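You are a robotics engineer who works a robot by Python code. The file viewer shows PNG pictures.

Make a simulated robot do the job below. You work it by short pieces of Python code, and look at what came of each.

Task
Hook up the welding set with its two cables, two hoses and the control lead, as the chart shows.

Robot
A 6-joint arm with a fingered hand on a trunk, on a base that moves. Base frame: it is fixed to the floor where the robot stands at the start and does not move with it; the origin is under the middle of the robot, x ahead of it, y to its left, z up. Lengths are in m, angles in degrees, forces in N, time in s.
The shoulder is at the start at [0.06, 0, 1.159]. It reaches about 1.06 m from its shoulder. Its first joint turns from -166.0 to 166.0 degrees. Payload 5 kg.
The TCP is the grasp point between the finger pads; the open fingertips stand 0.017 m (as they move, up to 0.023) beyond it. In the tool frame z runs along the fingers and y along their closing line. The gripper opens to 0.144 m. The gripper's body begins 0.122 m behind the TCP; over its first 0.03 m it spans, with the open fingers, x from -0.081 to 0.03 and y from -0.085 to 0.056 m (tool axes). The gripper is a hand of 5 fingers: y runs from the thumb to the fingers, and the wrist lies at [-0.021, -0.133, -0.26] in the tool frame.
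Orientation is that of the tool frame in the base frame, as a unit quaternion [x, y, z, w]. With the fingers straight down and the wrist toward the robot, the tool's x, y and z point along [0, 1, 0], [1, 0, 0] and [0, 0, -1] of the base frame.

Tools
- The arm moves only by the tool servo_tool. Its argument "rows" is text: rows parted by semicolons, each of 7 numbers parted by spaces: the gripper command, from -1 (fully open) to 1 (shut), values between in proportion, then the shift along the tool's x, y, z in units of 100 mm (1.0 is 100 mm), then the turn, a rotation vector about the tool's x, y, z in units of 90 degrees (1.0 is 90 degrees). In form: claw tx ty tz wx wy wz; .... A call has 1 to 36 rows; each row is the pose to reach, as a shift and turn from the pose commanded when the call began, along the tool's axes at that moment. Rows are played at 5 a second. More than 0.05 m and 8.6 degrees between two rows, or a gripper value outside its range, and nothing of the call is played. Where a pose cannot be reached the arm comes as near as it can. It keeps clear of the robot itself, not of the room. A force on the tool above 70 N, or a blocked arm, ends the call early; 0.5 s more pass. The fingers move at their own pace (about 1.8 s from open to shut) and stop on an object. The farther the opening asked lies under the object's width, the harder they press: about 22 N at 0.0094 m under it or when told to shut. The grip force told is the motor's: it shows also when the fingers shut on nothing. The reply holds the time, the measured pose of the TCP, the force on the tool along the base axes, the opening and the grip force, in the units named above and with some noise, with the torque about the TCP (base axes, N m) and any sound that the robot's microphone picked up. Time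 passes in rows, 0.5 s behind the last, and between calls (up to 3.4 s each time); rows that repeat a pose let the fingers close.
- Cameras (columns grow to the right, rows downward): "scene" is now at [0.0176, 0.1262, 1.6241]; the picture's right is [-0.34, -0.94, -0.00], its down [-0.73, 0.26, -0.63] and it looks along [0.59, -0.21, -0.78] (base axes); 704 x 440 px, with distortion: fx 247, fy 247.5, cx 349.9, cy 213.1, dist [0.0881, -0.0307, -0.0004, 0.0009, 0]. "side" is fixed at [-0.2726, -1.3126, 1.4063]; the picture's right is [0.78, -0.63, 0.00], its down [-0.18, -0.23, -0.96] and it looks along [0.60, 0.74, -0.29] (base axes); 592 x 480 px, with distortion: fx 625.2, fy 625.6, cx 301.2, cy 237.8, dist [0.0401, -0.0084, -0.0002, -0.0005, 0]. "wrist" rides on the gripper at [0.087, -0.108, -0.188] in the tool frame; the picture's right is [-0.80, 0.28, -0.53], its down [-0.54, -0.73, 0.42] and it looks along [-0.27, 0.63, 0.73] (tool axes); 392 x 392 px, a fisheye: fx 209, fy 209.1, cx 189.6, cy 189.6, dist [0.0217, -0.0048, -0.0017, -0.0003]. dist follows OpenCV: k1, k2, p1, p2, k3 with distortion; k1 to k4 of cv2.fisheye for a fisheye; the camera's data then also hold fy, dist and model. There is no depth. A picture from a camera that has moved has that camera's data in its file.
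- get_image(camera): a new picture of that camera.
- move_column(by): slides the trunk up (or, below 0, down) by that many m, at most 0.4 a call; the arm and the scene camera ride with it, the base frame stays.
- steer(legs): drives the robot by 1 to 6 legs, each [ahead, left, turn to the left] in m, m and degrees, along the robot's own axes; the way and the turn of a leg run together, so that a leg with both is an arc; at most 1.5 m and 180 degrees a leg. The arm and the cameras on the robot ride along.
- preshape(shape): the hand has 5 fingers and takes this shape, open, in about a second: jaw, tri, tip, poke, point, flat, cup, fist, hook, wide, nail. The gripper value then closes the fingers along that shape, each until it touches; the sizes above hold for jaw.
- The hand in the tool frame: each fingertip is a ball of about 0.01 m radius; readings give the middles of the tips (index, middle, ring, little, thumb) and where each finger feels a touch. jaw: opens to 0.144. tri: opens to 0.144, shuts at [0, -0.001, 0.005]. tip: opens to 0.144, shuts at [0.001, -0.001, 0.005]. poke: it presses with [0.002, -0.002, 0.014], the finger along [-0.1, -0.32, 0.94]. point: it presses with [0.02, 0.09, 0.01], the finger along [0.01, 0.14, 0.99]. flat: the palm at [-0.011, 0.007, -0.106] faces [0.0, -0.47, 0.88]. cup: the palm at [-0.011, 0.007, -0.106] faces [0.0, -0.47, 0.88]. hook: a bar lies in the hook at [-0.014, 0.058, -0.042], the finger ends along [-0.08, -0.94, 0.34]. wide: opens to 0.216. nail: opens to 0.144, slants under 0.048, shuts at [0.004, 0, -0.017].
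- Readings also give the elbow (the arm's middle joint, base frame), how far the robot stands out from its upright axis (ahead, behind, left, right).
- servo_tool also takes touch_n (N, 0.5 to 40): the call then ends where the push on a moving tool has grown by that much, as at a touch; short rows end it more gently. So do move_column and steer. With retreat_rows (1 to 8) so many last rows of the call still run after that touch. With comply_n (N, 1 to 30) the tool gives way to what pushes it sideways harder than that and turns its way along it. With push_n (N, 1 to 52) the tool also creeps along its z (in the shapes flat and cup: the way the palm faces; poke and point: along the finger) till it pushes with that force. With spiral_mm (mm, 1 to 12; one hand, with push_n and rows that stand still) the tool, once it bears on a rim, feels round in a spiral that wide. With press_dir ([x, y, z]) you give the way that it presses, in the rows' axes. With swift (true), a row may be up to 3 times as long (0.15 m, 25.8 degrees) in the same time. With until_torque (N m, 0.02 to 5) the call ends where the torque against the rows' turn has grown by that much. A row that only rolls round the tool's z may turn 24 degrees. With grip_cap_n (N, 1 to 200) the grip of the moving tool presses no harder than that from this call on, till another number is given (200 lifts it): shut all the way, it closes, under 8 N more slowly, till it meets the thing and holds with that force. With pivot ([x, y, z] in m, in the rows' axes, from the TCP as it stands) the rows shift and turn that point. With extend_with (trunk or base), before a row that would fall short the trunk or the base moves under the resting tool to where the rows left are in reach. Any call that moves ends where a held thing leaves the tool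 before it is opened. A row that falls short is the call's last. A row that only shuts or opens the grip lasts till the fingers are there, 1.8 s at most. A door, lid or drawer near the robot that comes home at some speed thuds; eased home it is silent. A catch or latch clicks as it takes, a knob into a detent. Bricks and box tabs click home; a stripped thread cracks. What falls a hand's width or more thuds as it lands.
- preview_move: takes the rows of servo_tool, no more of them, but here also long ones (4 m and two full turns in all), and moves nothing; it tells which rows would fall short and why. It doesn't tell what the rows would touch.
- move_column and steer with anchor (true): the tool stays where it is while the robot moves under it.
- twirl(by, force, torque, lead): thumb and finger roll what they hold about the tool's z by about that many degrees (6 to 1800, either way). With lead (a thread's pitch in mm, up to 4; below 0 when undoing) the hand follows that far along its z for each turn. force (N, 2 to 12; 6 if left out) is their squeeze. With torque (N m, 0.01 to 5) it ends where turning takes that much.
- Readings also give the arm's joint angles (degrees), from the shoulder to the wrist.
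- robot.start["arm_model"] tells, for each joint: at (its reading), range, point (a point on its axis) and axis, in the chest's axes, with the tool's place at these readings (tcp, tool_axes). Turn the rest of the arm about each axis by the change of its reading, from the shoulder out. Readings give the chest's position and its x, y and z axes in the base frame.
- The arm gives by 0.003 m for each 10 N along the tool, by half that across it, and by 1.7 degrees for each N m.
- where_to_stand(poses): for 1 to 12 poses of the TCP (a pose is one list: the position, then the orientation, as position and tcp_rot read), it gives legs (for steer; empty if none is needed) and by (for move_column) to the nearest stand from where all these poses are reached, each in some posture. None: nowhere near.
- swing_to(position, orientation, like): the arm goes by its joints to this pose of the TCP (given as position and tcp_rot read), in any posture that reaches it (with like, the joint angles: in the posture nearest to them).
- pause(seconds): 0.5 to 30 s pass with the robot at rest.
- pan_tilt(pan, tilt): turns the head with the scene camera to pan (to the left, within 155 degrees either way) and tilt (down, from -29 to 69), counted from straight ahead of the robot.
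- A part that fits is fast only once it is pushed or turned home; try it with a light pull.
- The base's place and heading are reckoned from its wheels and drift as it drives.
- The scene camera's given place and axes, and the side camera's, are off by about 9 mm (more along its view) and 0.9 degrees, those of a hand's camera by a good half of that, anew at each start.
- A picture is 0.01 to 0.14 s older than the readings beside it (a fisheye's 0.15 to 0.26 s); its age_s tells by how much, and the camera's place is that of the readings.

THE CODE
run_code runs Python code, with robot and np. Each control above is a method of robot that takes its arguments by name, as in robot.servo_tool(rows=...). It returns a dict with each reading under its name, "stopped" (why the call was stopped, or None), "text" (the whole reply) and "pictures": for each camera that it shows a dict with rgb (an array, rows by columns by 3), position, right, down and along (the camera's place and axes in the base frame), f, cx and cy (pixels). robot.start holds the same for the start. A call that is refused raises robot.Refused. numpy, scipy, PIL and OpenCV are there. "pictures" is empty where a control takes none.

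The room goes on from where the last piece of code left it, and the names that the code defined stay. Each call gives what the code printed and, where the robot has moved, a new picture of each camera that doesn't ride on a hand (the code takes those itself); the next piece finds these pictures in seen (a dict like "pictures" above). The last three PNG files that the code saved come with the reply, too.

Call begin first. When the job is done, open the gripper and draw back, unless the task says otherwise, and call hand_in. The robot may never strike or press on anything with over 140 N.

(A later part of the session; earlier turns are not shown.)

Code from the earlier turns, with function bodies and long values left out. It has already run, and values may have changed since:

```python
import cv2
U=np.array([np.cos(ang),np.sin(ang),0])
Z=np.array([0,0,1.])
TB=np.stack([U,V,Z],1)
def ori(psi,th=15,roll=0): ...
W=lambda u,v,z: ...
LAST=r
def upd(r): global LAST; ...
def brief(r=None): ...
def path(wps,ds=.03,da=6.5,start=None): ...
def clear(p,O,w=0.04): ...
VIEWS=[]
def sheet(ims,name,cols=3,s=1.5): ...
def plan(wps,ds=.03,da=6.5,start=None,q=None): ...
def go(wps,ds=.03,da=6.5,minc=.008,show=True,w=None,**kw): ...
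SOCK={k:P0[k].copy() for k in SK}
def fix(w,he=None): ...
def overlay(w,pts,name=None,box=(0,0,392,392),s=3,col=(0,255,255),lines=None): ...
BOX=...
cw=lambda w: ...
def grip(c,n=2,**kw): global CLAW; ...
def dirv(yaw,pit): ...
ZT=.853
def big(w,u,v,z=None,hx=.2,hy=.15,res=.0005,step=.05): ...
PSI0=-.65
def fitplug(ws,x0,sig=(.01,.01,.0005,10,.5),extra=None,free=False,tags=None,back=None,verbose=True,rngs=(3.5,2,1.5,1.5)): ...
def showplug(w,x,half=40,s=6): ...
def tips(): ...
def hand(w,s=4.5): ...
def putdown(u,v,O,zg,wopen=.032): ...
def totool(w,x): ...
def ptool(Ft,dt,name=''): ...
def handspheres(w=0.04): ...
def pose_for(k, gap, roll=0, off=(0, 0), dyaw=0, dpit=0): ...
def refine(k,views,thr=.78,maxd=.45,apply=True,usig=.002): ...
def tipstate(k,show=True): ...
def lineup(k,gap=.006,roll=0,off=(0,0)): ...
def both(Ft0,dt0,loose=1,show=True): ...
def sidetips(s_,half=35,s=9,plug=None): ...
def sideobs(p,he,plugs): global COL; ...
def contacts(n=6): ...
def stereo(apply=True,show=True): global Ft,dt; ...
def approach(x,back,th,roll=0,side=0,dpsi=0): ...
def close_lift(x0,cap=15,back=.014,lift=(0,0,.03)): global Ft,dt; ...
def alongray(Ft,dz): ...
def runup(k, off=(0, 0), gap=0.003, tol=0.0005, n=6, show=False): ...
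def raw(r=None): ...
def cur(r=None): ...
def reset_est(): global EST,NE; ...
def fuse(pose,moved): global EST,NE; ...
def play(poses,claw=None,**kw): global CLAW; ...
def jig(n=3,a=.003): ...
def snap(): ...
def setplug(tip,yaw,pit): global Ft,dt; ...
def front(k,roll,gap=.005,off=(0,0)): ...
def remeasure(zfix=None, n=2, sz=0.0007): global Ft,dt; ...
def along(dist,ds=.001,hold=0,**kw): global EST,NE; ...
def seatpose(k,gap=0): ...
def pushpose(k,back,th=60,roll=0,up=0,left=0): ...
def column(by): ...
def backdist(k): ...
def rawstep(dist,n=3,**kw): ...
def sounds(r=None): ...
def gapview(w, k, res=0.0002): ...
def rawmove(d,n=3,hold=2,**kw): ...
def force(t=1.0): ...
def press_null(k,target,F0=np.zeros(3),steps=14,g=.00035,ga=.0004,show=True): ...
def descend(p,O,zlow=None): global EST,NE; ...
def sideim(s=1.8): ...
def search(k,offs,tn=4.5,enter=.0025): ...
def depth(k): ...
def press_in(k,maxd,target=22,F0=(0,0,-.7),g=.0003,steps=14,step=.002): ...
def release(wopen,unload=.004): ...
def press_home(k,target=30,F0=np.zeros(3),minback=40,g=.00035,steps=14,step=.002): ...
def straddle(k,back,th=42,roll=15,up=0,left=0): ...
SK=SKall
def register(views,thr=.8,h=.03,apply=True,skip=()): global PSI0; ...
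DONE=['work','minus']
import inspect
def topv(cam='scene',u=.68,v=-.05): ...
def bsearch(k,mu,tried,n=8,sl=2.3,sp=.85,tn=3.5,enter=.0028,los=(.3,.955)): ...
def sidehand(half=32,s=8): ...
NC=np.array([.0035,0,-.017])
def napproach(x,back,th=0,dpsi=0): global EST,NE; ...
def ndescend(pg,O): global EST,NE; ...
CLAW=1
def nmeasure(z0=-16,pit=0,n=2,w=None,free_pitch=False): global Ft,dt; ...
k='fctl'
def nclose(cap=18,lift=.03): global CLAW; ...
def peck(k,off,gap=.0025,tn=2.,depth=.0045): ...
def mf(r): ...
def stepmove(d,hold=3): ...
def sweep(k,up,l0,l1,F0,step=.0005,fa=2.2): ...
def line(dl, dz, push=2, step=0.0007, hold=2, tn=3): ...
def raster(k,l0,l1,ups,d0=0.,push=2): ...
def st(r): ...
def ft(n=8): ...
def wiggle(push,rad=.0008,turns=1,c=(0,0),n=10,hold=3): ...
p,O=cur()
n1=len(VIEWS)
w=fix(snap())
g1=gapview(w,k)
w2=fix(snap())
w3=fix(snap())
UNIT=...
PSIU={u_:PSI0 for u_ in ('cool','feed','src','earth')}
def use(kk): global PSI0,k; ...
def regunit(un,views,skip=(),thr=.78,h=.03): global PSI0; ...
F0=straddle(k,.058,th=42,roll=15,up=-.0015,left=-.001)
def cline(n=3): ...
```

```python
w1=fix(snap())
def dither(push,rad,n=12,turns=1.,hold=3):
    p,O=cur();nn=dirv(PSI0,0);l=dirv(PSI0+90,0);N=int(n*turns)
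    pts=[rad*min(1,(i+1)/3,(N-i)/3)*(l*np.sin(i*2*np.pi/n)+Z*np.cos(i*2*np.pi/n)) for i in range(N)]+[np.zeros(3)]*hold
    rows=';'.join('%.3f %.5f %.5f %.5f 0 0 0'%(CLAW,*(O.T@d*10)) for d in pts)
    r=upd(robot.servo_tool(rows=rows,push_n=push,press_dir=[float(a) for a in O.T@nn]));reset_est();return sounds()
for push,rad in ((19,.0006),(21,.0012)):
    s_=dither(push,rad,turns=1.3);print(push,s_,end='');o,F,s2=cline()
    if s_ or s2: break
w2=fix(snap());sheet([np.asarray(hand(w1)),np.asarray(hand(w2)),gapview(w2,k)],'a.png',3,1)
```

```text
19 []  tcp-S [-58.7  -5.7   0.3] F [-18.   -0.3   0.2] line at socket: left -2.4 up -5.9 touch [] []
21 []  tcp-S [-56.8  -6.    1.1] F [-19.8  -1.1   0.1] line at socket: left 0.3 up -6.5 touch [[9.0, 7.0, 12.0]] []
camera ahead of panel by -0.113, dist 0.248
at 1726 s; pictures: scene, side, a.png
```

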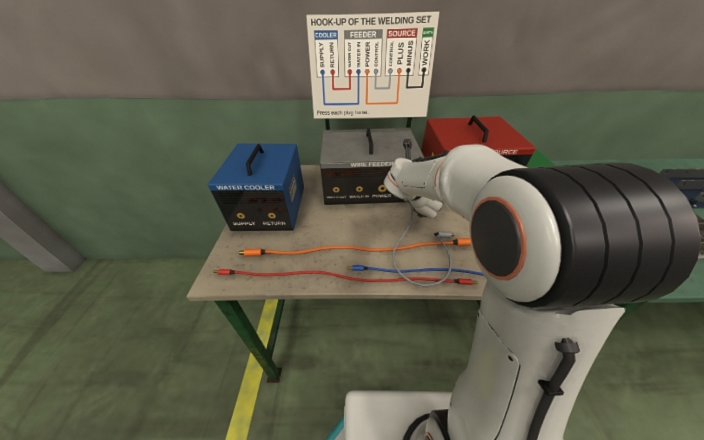

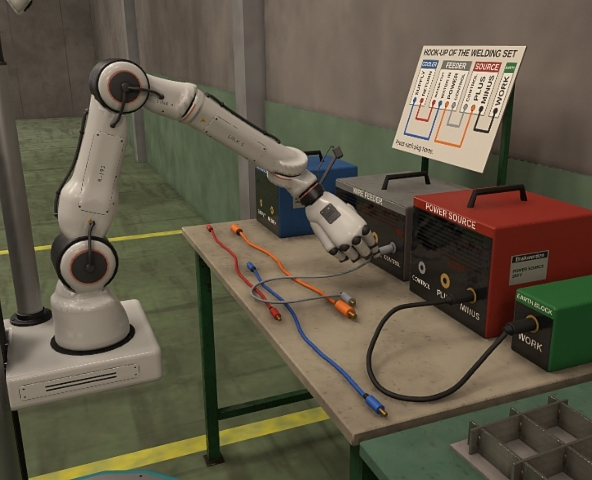

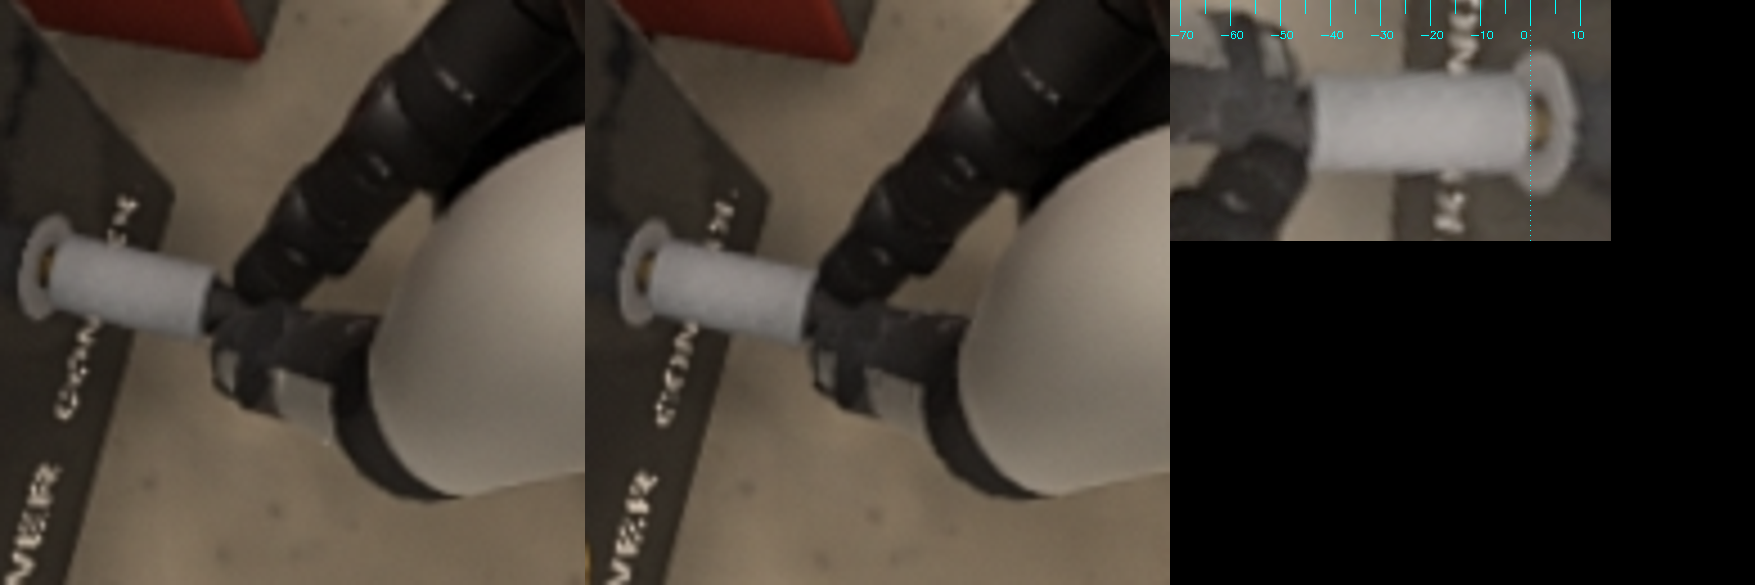

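```python
for i in range(6):
    d=np.clip(-o*.25,-.0012,.0012)
    r=line(float(d[0]),float(d[1]),21,step=.0005,tn=None,hold=5);reset_est();s_=sounds();print(np.round(d*1000,1),s_,end='');o,F,s2=cline()
    if s_ or s2: break
w2=fix(snap());sheet([np.asarray(hand(w2)),gapview(w2,k)],'a.png',3,1)
```

```text
[-0.1  1.2] []  tcp-S [-56.2  -6.4   1.4] F [-20.1  -0.5  -0. ] line at socket: left -2.6 up -4.5 touch [[8.0, 6.0, 12.0]] []
[0.7 1.1] []  tcp-S [-56.1  -5.4   2.2] F [-21.2  -2.   -1. ] line at socket: left 0.7 up -1.4 touch [[8.0, 6.0, 12.0]] []
[-0.2  0.3] []  tcp-S [-55.4  -6.    2.1] F [-20.7  -1.1  -0.6] line at socket: left -2.4 up -4.2 touch [[8.0, 4.0, 12.0]] []
[0.6 1.1] []  tcp-S [-55.   -5.8   2.9] F [-20.   -1.7  -1.2] line at socket: left -1.6 up -0.8 touch [[8.0, 6.0, 10.0]] []
[0.4 0.2] ['heard: snap']  tcp-S [-51.7  -4.6   5.2] F [-19.2  -1.5  -0.6] line at socket: left -2.9 up 0.6 touch [[8.0, 6.0, 11.0]] []
camera ahead of panel by -0.109, dist 0.250
at 1743 s; pictures: scene, side, a.png
```

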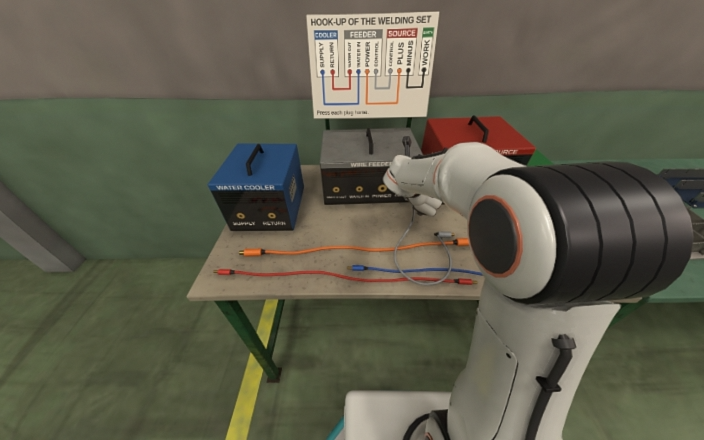

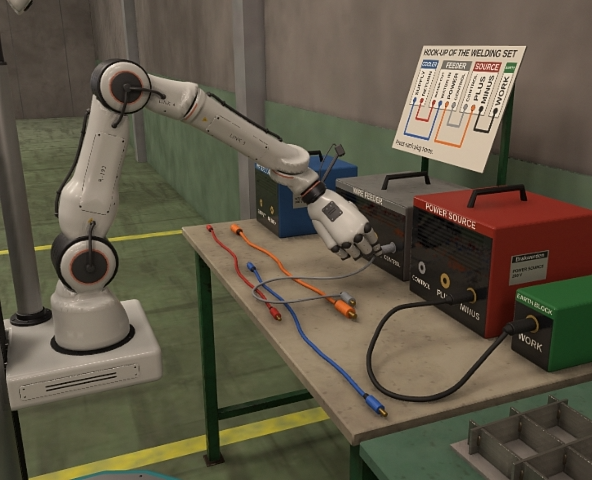

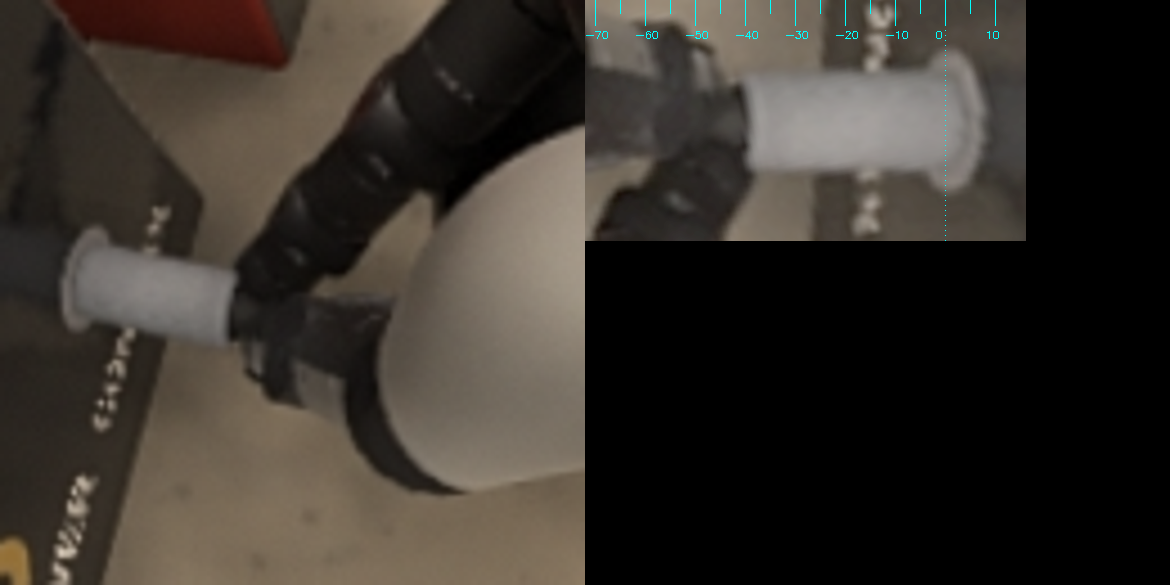

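```python
def unload(wopen,lim=-4):
    for i in range(8):
        F=force(.5)
        if F[0]>lim: break
        rawmove((-min(.004,max(.001,-F[0]*.00025)),0,0))
    grip(cw(wopen),2);p,O=cur();play(path([(p-O[:,2]*.022-U*.003,O),(p-O[:,2]*.05-U*.02,O)],ds=.006));brief()
unload(.028);DONE.append('fctl');jig(2);w=fix(snap());g1=gapview(w,k)
go([(W(.66,-.17,1.0),ori(-20,10,0))],ds=.015,da=4,show=False);jig(2);w2=fix(snap())
go([(W(.60,-.26,.97),ori(-30,10,0))],ds=.015,da=4,show=False);jig(2);w3=fix(snap())
sheet([big(w2,.67,-.15,hx=.25,hy=.2,res=.0006),big(w3,.67,-.25,hx=.25,hy=.2,res=.0006),g1,np.asarray(sideim(2))],'a.png',2,1)
```

```text
t 1753.3 uvz [ 0.7644 -0.093   0.965 ] psi -11.5 th 40.3 roll 14.9 F [ 0.3  0.6 -0.1] T [-0.02  0.03  0.03] w 0.0262 gf 0.1 q [-4.2, -0.4, 0.0, 120.2, -60.8, 41.6, 136.5] stop None
camera ahead of panel by -0.165, dist 0.307
at 1764 s; pictures: scene, side, a.png
```

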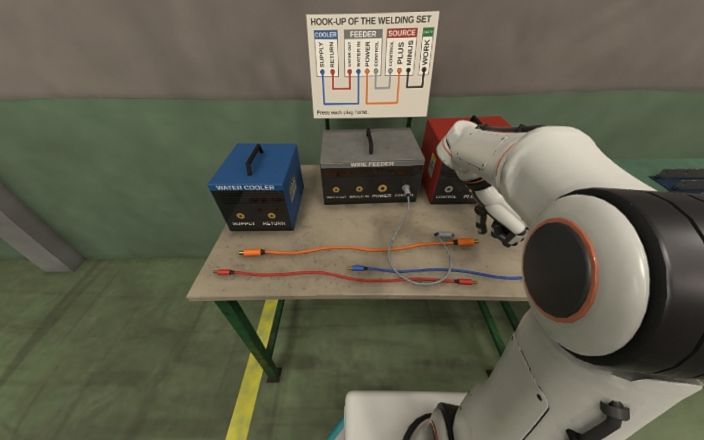

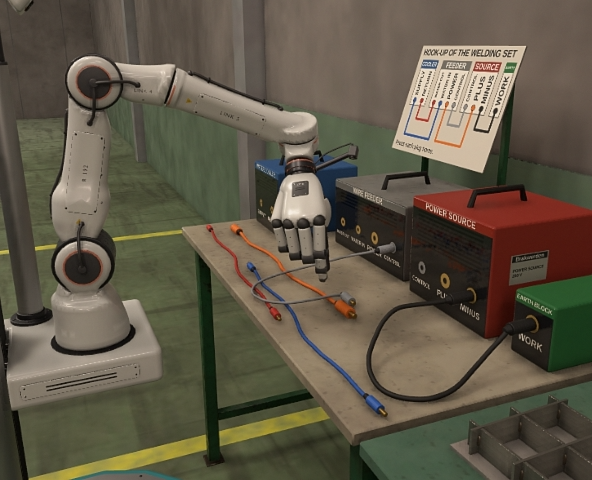

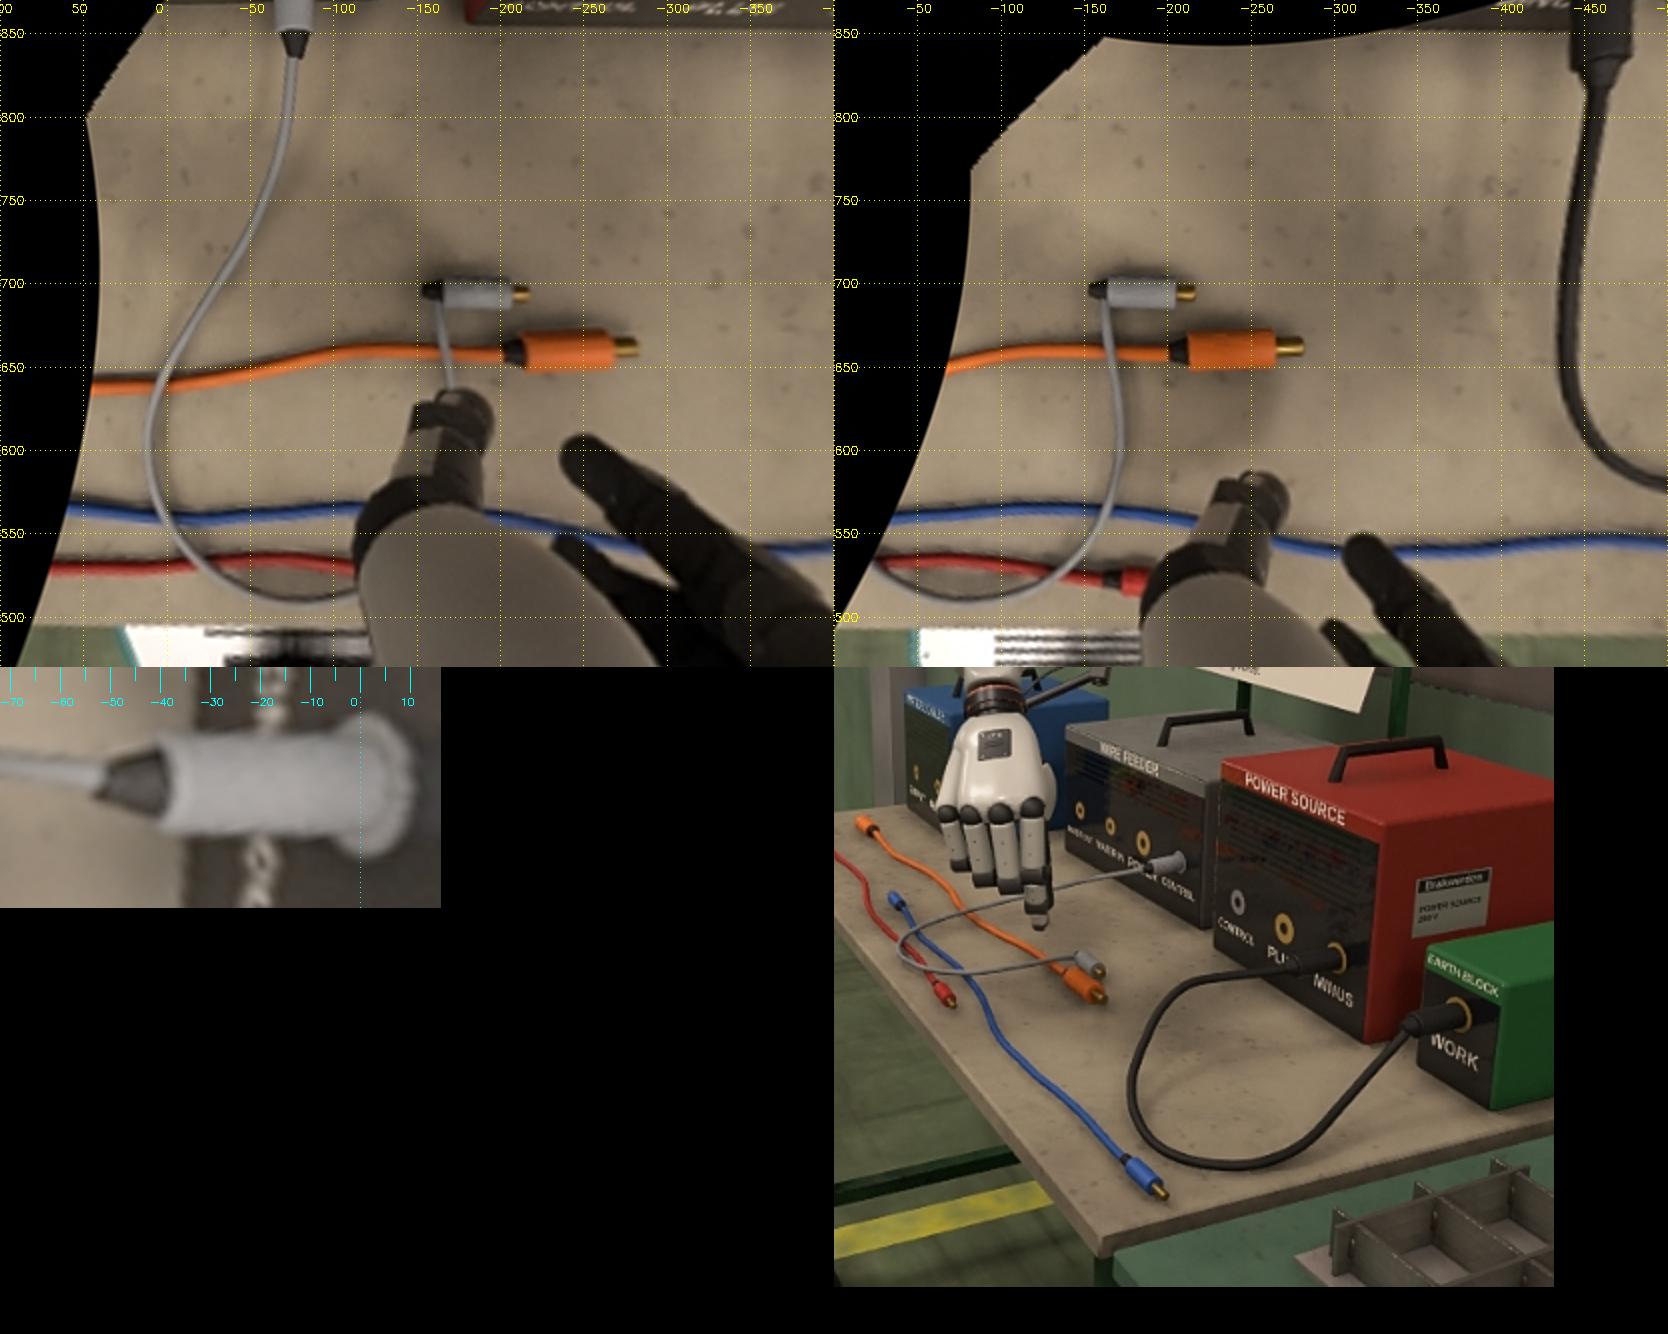

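```python
COL='grey';xg=fitplug([w2,w3],[.695,-.205,ZT+.0093,-91,0],back=None)
COL='orange';xo=fitplug([w2,w3],[.662,-.265,ZT+.0115,-88,0],back=None)
for ps_ in (-91,-75,-60):
    O=ori(ps_,6);pg=(TB@(xg[:3]-dirv(-91,0)@TB*.026)-O@NC)@TB;print('grey',ps_,clear(W(pg[0],pg[1],ZT-.009),O,.03))
O=ori(xo[3],2);pg=xo[:3]-dirv(xo[3],0)@TB*.031;print('orange',clear(W(pg[0],pg[1],ZT+.015),O,.032))
print(np.round(handspheres(.03)[0][9:]*1000).tolist(),np.round(handspheres(.02)[1][9:]*1000))
ps,Q,e,stp=plan([(W(.64,-.24,.97),ori(-60,5)),(W(pg[0],pg[1],.925),O),(W(pg[0],pg[1],.868),O)]);print(e,stp,np.round(Q[-1]))
```

```text
plug grey [  0.6938  -0.2047   0.8625 -91.7524  -0.0205] n [59, 59] cost 12.9 
plug orange [  0.6619  -0.2615   0.8645 -87.4424  -0.0962] n [78, 78] cost 9.4 
grey -91 ((0.0047, 'src', 18), -0.0248)
grey -75 ((0.0194, 'feed', 18), -0.0248)
grey -60 ((0.0159, 'src', 17), -0.0248)
orange ((0.0187, 'src', 18), -0.0005)
[[0.0, -62.0, -110.0], [10.0, 40.0, -100.0], [-60.0, 35.0, -105.0], [-55.0, 35.0, -75.0], [-55.0, -10.0, -85.0], [-60.0, -40.0, -140.0], [0.0, -20.0, -140.0], [-21.0, -70.0, -180.0], [88.0, -96.0, -187.0], [-21.0, -133.0, -260.0]] [33. 20. 22. 15. 13. 25. 33. 50. 28. 60.]
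1.506175023671331e-08 7.136205176467939 [ 13.  38.   0.  73. -59. 131. 118.]
at 1764 s; pictures: none, as the robot has not moved
```

```python
upd(robot.preshape(shape='tri'));grip(cw(.032),2)
go([(W(.64,-.24,.97),ori(-60,5))],ds=.02,da=5,show=False)
O=approach(xo,.031,2)
ims=close_lift(xo,cap=15,lift=(0,0,.018));contacts(2)
sheet([np.asarray(i) for i in ims]+[np.asarray(sideim(1.5))],'a.png',3,1)
```

```text
clear ((0.0193, 'src', 18), 0.0005)
t 1777.4 uvz [ 0.6609 -0.2302  0.8673] psi -87.4 th 2.1 roll 0.1 F [-0.1  0.1  1.8] T [ 0.02 -0.    0.01] w 0.0319 gf 0.0 q [13.1, 38.5, 0.0, 72.8, -59.0, 130.6, 118.0] stop stopped in row 13: the force on the tool changed by as much as was asked; the commanded pose now lies on the row's line, as far along as the tool got
   >> touch: [-, [-0.0181, 0.0223, 0.0173], -, -, -]
   >> stopped in row 13: the force on the tool changed by as much as was asked; the commanded pose now lies on the row's line, as far along as the tool got
t 1778.9 uvz [ 0.6606 -0.2303  0.8676] psi -87.4 th 2.2 roll 0.2 F [-0.4  0.   1.6] T [ 0.03  0.03 -0.01] w 0.0211 gf 15.1 q [13.0, 38.6, 0.0, 72.6, -58.9, 130.6, 118.0] stop None
   >> touch: [[0.0124, 0.011, 0.0058], [-0.0122, 0.0107, 0.0054], -, -, [0.0002, -0.0123, 0.005]]
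   tips [[0.0119, 0.0191, 0.0056], [-0.0136, 0.0196, 0.0044], [0.0006, -0.0207, 0.0033]]
plug orange [  0.6623  -0.2622   0.8646 -87.0815  -0.004 ] n [42] cost 6.5 
   in hand  F mm [31.6 -0.4  3.9] yaw(y) -0.4 pitch(z) 2.0 axis at x=0 [ 0.  -0.2  2.7]
t 1780.6 uvz [ 0.6604 -0.232   0.8872] psi -87.4 th 2.2 roll 0.2 F [-0.1 -0.2 -0.9] T [-0.    0.01  0.02] w 0.0212 gf 15.2 q [13.2, 37.5, 0.0, 71.7, -61.4, 133.9, 115.3] stop None
   >> touch: [[0.0118, 0.0112, 0.0052], [-0.0129, 0.0113, 0.0051], -, -, [0.0001, -0.012, 0.005]]
   tips [[0.0119, 0.0191, 0.0056], [-0.0136, 0.0196, 0.0044], [-0.0003, -0.0212, 0.0044]]
   in hand  F mm [31.3 -0.5  3.6] yaw(y) -0.1 pitch(z) 1.8 axis at x=0 [ 0.  -0.4  2.6]
   contacts [[11.8, 10.9, 5.2], [-12.7, 10.8, 4.8], [-0.2, -13.0, 5.0]] tips [[11.9, 19.1, 5.6], [-13.6, 19.6, 4.4], [-0.3, -21.2, 4.4]] w 21.2
at 1782 s; pictures: scene, side, a.png
```

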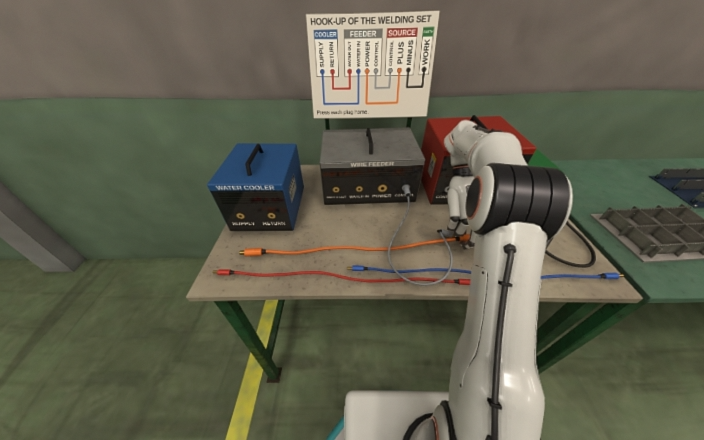

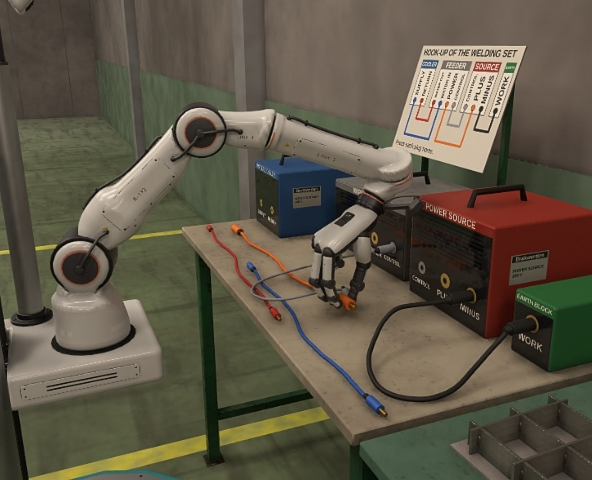

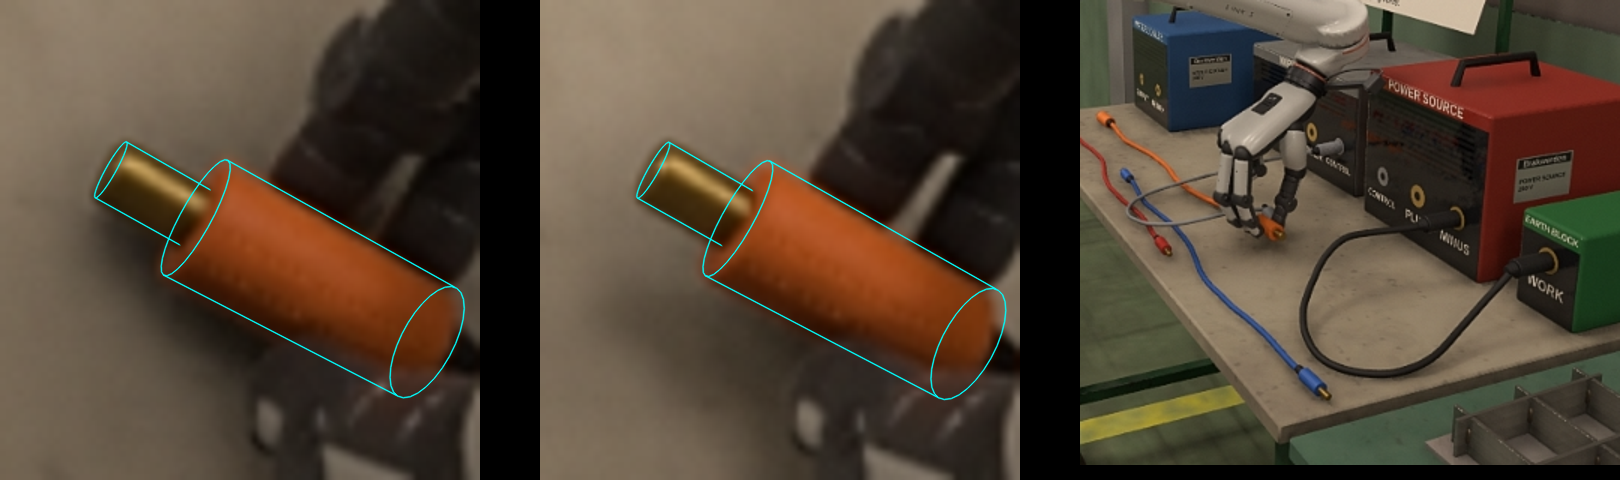

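```python
O=ori(-90,2)
go([(W(.635,-.255,.877),O),(W(.606,-.30,.877),O),(W(.607,-.328,.877),O)],ds=.006,da=3)
putdown(.607,-.328,O,.8675,.032)
go([(W(.60,-.24,.98),ori(-55,6))],ds=.02,da=5,show=False)
upd(robot.preshape(shape='nail'));grip(cw(.029),2);jig(2);w=fix(snap())
sheet([big(w,.67,-.22,hx=.25,hy=.2,res=.0006),np.asarray(sideim(2))],'a.png',2,1)
```

```text
t 1787.7 uvz [ 0.6061 -0.3278  0.8774] psi -90.0 th 1.7 roll -0.0 F [-0.5 -0.2 -1.5] T [-0.02 -0.01  0.03] w 0.0211 gf 14.8 q [23.4, 35.3, 0.0, 76.8, -60.9, 126.9, 113.2] stop None
   >> touch: [[0.0112, 0.0122, 0.0053], [-0.0127, 0.0111, 0.0052], -, -, [-0.0003, -0.0125, 0.0052]]
t 1789.6 uvz [ 0.6065 -0.3267  0.8678] psi -90.0 th 1.7 roll -0.0 F [ 0.5  0.6 -1.9] T [-0.02 -0.02 -0.03] w 0.0213 gf 15.3 q [23.3, 35.8, 0.0, 77.2, -59.9, 125.4, 114.4] stop None
   >> touch: [[0.0117, 0.0107, 0.0048], [-0.0129, 0.0102, 0.0053], -, -, [0.0002, -0.0126, 0.0052]]
t 1793.8 uvz [ 0.6074 -0.3302  0.9572] psi -90.0 th 1.7 roll -0.0 F [0.1 0.7 0. ] T [ 0.   -0.01 -0.01] w 0.031 gf 0.0 q [23.5, 32.5, 0.0, 69.7, -73.8, 144.1, 98.1] stop None
at 1802 s; pictures: scene, side, a.png
```

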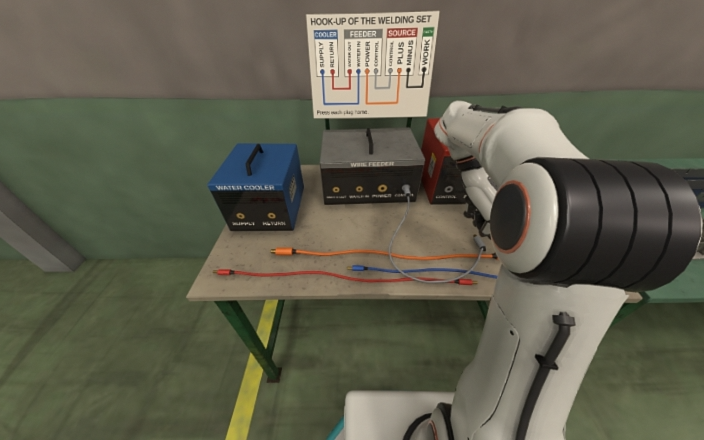

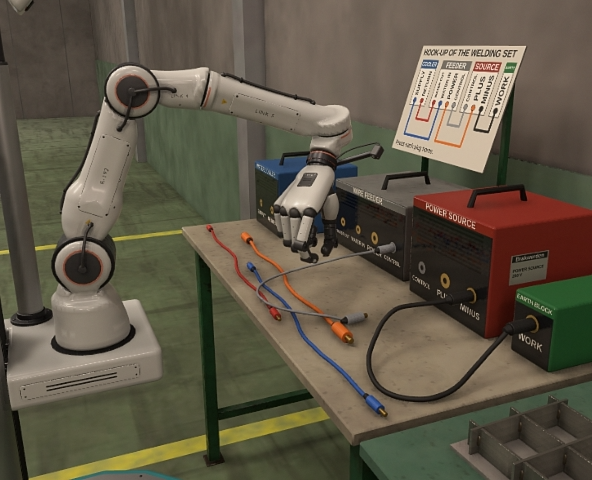

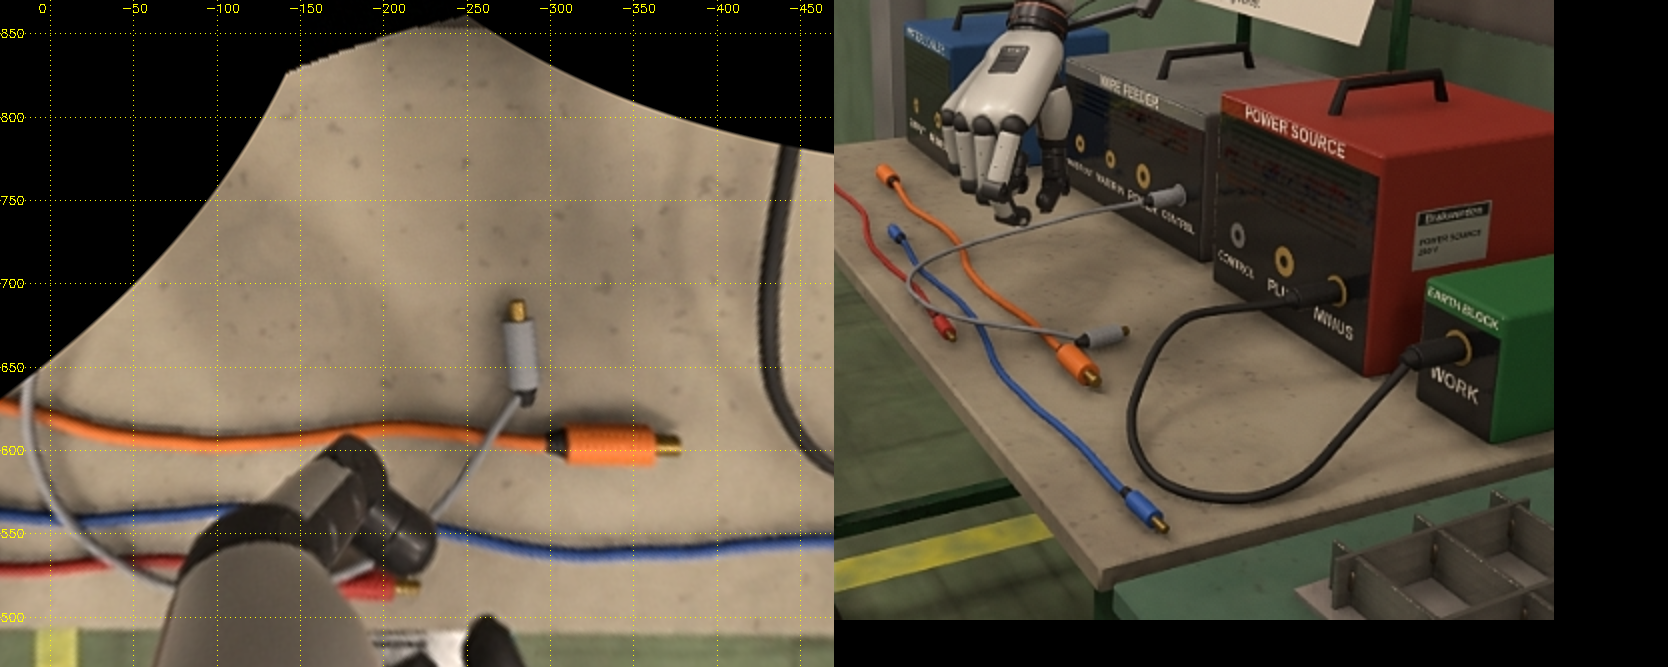

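```python
COL='grey';x=fitplug([w],[.677,-.2805,ZT+.0093,5,0],back=None,rngs=(5,3.5,2,1.5,1.5))
go([(W(.63,-.27,.95),ori(-15,4))],ds=.02,da=5,show=False)
pg,O=napproach(x,.027,th=4);w2=fix(snap());x2=fitplug([w2],x,back=None,rngs=(5,3.5,2,1.5,1.5))
pg,O=napproach(x2,.027,th=4);ndescend(pg,O)
sheet([np.asarray(showplug(w,x)),np.asarray(showplug(w2,x2)),sidehand(32,8)],'a.png',3,1)
```

```text
plug grey [ 0.6777 -0.2804  0.8624  6.0103 -0.0274] n [60] cost 5.2 
clear ((0.1138, 'src', 17), -0.0215)
plug grey [ 0.6779 -0.2813  0.8626  6.1814 -0.1164] n [54] cost 9.4 
clear ((0.1138, 'src', 17), -0.0215)
t 1817.8 uvz [ 0.6483 -0.2855  0.845 ] psi 6.2 th 4.1 roll 0.0 F [-0.9 -0.5  0.3] T [ 0.01 -0.02  0.  ] w 0.0289 gf 0.0 q [14.3, 10.5, 0.0, 118.2, -63.9, 52.3, 91.5] stop stopped in row 21: the force on the tool changed by as much as was asked; the commanded pose now lies on the row's line, as far along as the tool got
   >> touch: [[0.0081, 0.0179, -0.005], -, -, -, -]
   >> stopped in row 21: the force on the tool changed by as much as was asked; the commanded pose now lies on the row's line, as far along as the tool got
at 1818 s; pictures: scene, side, a.png
```

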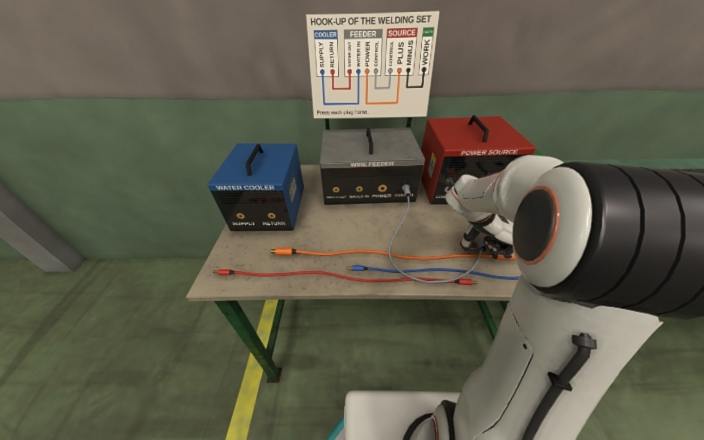

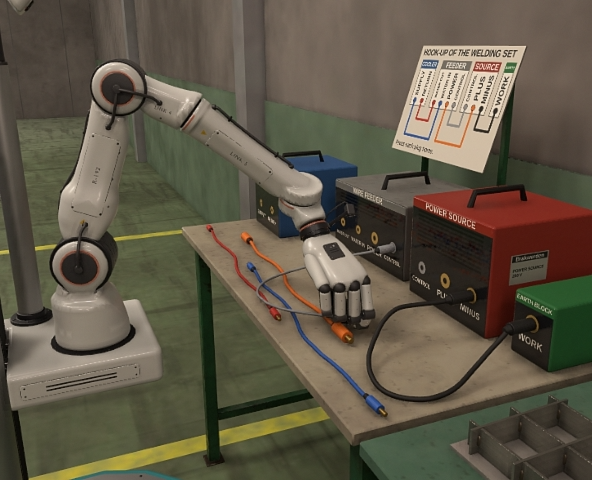

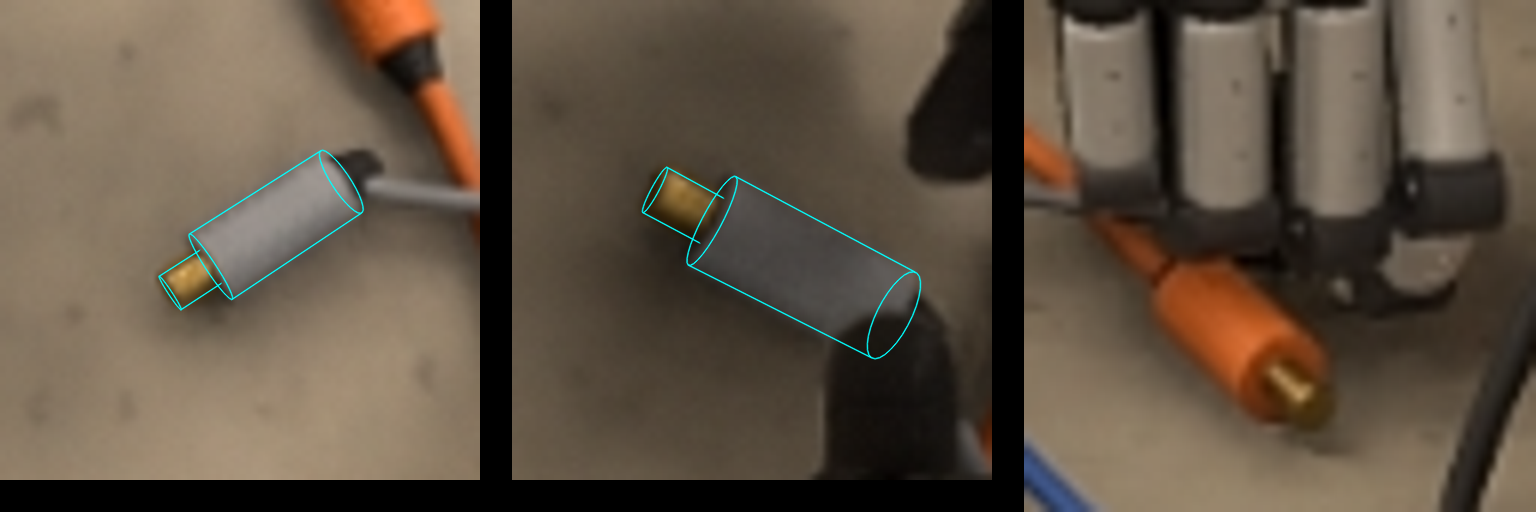

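```python
w1=nclose(18)
Ft=np.array([.031,0,-.0174]);dt=np.array([np.cos(.07),0,np.sin(.07)])
i1=nmeasure(-19.,4,w=w1);i2=nmeasure(-19.,4)
use('sctl')
for rl in (-5,0,5,10,15): print(rl,clear(*pose_for(k,-.012,rl),.02))
roll=2;n1=len(VIEWS)
go([(W(.66,-.265,.905),cur()[1]),pose_for(k,.135,roll)],ds=.012,da=3,show=False);jig(3);w=fix(snap())
for gap,rl in ((.12,18),(.11,-10),(.10,roll),(.088,roll)):
    go([pose_for(k,gap,rl)],ds=.008,da=3,show=False);jig(2);w=fix(snap())
i3=nmeasure(-19.,4);ims=refine(k,range(n1,len(VIEWS)),apply=False);contacts(2)
sheet([i1,i2,i3]+[cv2.resize(i,None,fx=3,fy=3) for i in ims[:5]],'a.png',4,1)
```

```text
t 1820.1 uvz [ 0.6491 -0.2846  0.8441] psi 6.2 th 4.3 roll -0.1 F [ 0.1 -0.6  2.8] T [-0.02  0.    0.01] w 0.0167 gf 5.4 q [14.3, 10.7, 0.0, 118.2, -63.9, 52.2, 91.6] stop None
   >> touch: [[0.0052, 0.0098, -0.014], -, -, -, [0.0032, -0.0096, -0.0181]]
   contacts [[3.6, 9.8, -16.0], [nan, nan, nan], [3.4, -9.5, -17.8]] tips [[3.6, 16.4, -15.7], [-12.5, -3.0, -83.3], [2.7, -19.6, -19.0]] w 14.4
t 1824.2 uvz [ 0.6484 -0.2849  0.8753] psi 6.1 th 4.3 roll -0.1 F [-0.5 -0.5 -0.5] T [-0.03  0.02  0.  ] w 0.0144 gf 18.1 q [14.3, 8.0, 0.0, 116.5, -61.8, 55.6, 86.1] stop None
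   >> touch: [[0.0051, 0.0089, -0.0169], -, -, -, [0.0041, -0.0101, -0.0187]]
   contacts [[5.2, 8.9, -16.3], [nan, nan, nan], [4.1, -10.0, -18.1]] tips [[4.8, 15.7, -16.0], [-11.1, -2.6, -84.8], [3.8, -19.0, -18.7]] w 13.9
   in hand F [ 30.3  -1.1 -17.2] tip [ 42.2  -1.5 -16.3] yaw -1.8 pitch 4.0 pinch y -0.3
   in hand F [ 30.5  -1.3 -17.1] tip [ 42.5  -1.8 -16.3] yaw -2.3 pitch 4.0 pinch y -0.2
-5 ((0.0022, 'src', 15), 0.0347)
0 ((0.0017, 'src', 9), 0.0363)
5 ((-0.001, 'src', 9), 0.0348)
10 ((-0.0018, 'src', 9), 0.0334)
15 ((-0.0017, 'src', 9), 0.0322)
   in hand F [ 30.8  -0.4 -17.1] tip [ 42.8  -0.5 -16.2] yaw -0.5 pitch 4.0 pinch y -0.2
refine sctl [227, 228, 229, 230, 231, 232, 233] shift [-1.3  1.2  2.3] sd [0.4 0.5 1.1] res [-0.5  0.1 -0.1 -0.2 -0.2  0.5  0.2  0.9  0.1 -0.2  0.1 -0.2  0.1 -0.2]
    [ 0.8572 -0.2333  0.924 ]
   contacts [[4.9, 9.5, -15.6], [nan, nan, nan], [5.6, -9.8, -18.2]] tips [[4.8, 15.7, -16.0], [-11.1, -2.6, -84.8], [5.2, -19.1, -18.8]] w 13.5
at 1848 s; pictures: scene, side, a.png
```

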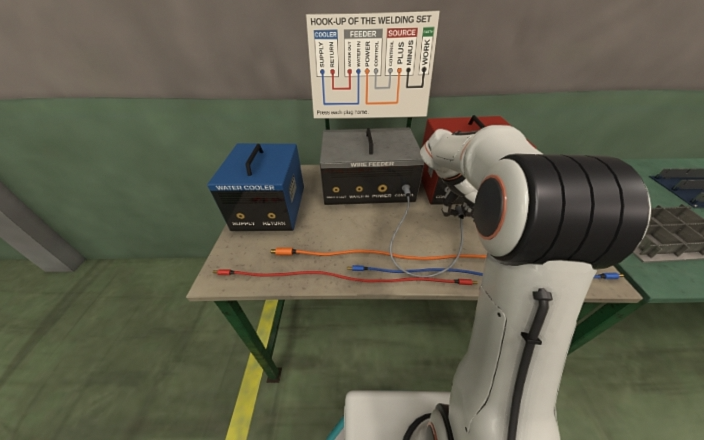

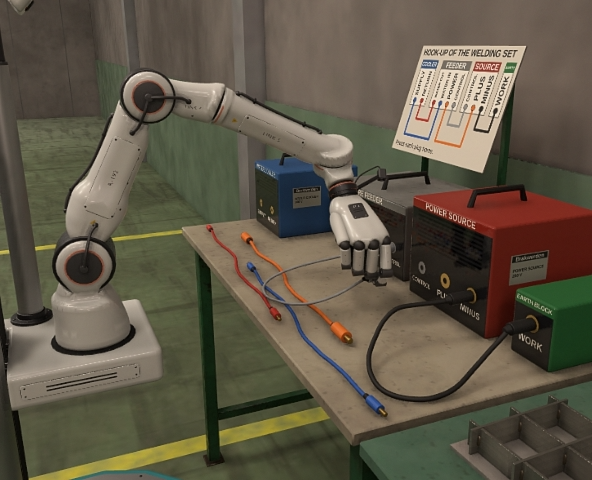

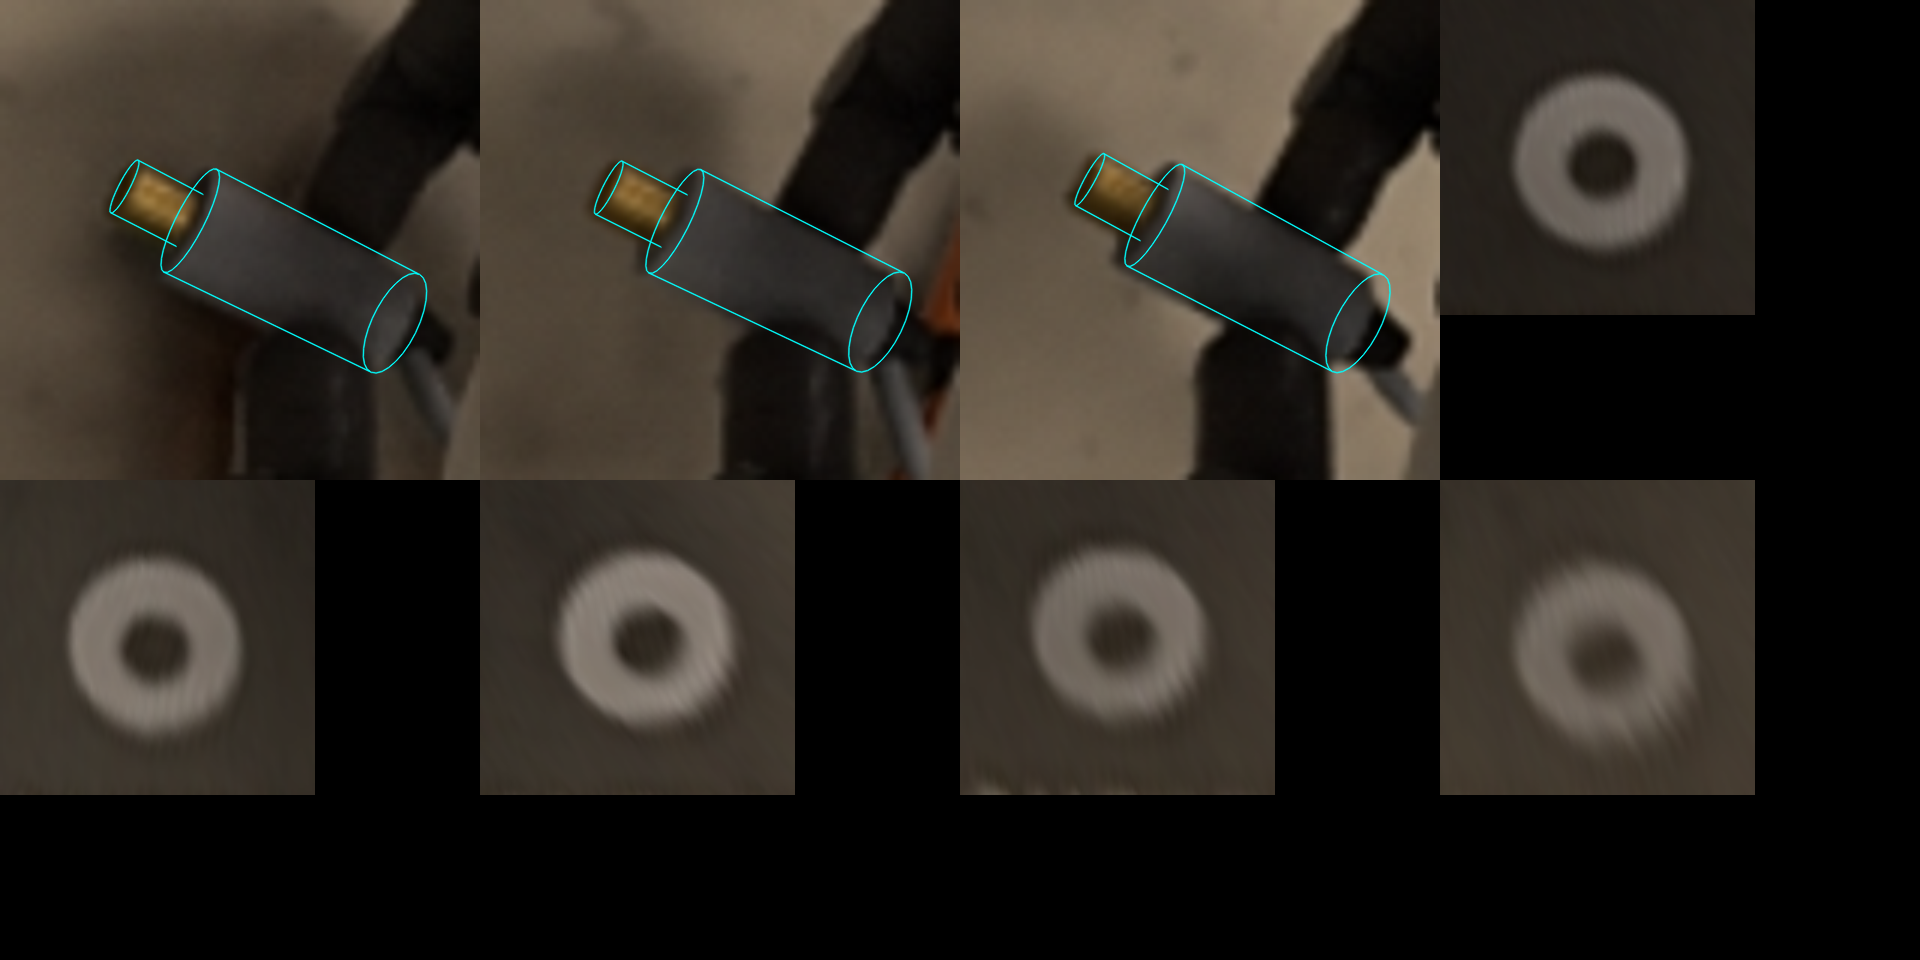

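```python
src=inspect.getsource(refine).replace('usig=.002)','usig=.002,zsig=.0007)').replace('[usig,.004,.002]','[usig,.004,zsig]');exec(src)
SOCK[k][2]=.9238;ims=refine(k,range(n1,len(VIEWS)))
def dmean(n=3):
    # depth averaged over tiny moves, so that the reading's noise is drawn anew
    return np.mean([depth(k)]+[(line(0,0,2,tn=None,hold=2),depth(k))[1] for i in range(n-1)])
def raster(k,l0,l1,ups,d0,push=2,gain=.0013):
    at=[l0,ups[0]]
    for i,up in enumerate(ups):
        tgt=l1 if at[0]==l0 else l0
        r=line((tgt-at[0])/1000,(up-at[1])/1000,push,tn=None,hold=4);at=[tgt,up];d=depth(k);F=mf(r)-F0;reset_est();e=tipstate(k,False)
        print('  line up %.1f to %.1f: tip'%(up,tgt),np.round(e*1000,1),'F',np.round(F,1),'w',r['grip_width'],r['stopped'] or '')
        if r['grip_width']<.006: raise RuntimeError('lost')
        if d>d0+gain or abs(F[1])>1.25: return at
    return None
front(k,roll,.005,(.0025,.0005));F0=force(3);print(F0)
d_,stp=peck(k,(.0025,.0005))
if stp and d_<.002:
    at=raster(k,2.5,-2.5,[.5,1.2,1.9,2.6],d0=d_);print(at)
```

```text
refine sctl [227, 228, 229, 230, 231, 232, 233] shift [-1.   0.6  1.4] sd [0.4 0.6 1.1] res [-0.3  0.3  0.2 -0.5 -0.3  0.8  0.2  0.9  0.  -0.2  0.  -0.2  0.  -0.2]
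    [ 0.8562 -0.2326  0.9252]
   tip depth -5.0 left 2.5 up 0.4 mm  yaw 0.0 pitch -0.1
[ 0.0428 -0.0396 -0.47  ]
peck [2.5 0.5] -> depth 0.9 (left 2.6 up 0.6) F [-1.3 -0.8  0.5] it 1 stop w 0.014 []
  line up 0.5 to -2.5: tip [ 2.2 -2.5 -0.1] F [-1.7  0.9  1. ] w 0.0139 
[-2.5, 0.5]
at 1869 s; pictures: scene, side
```

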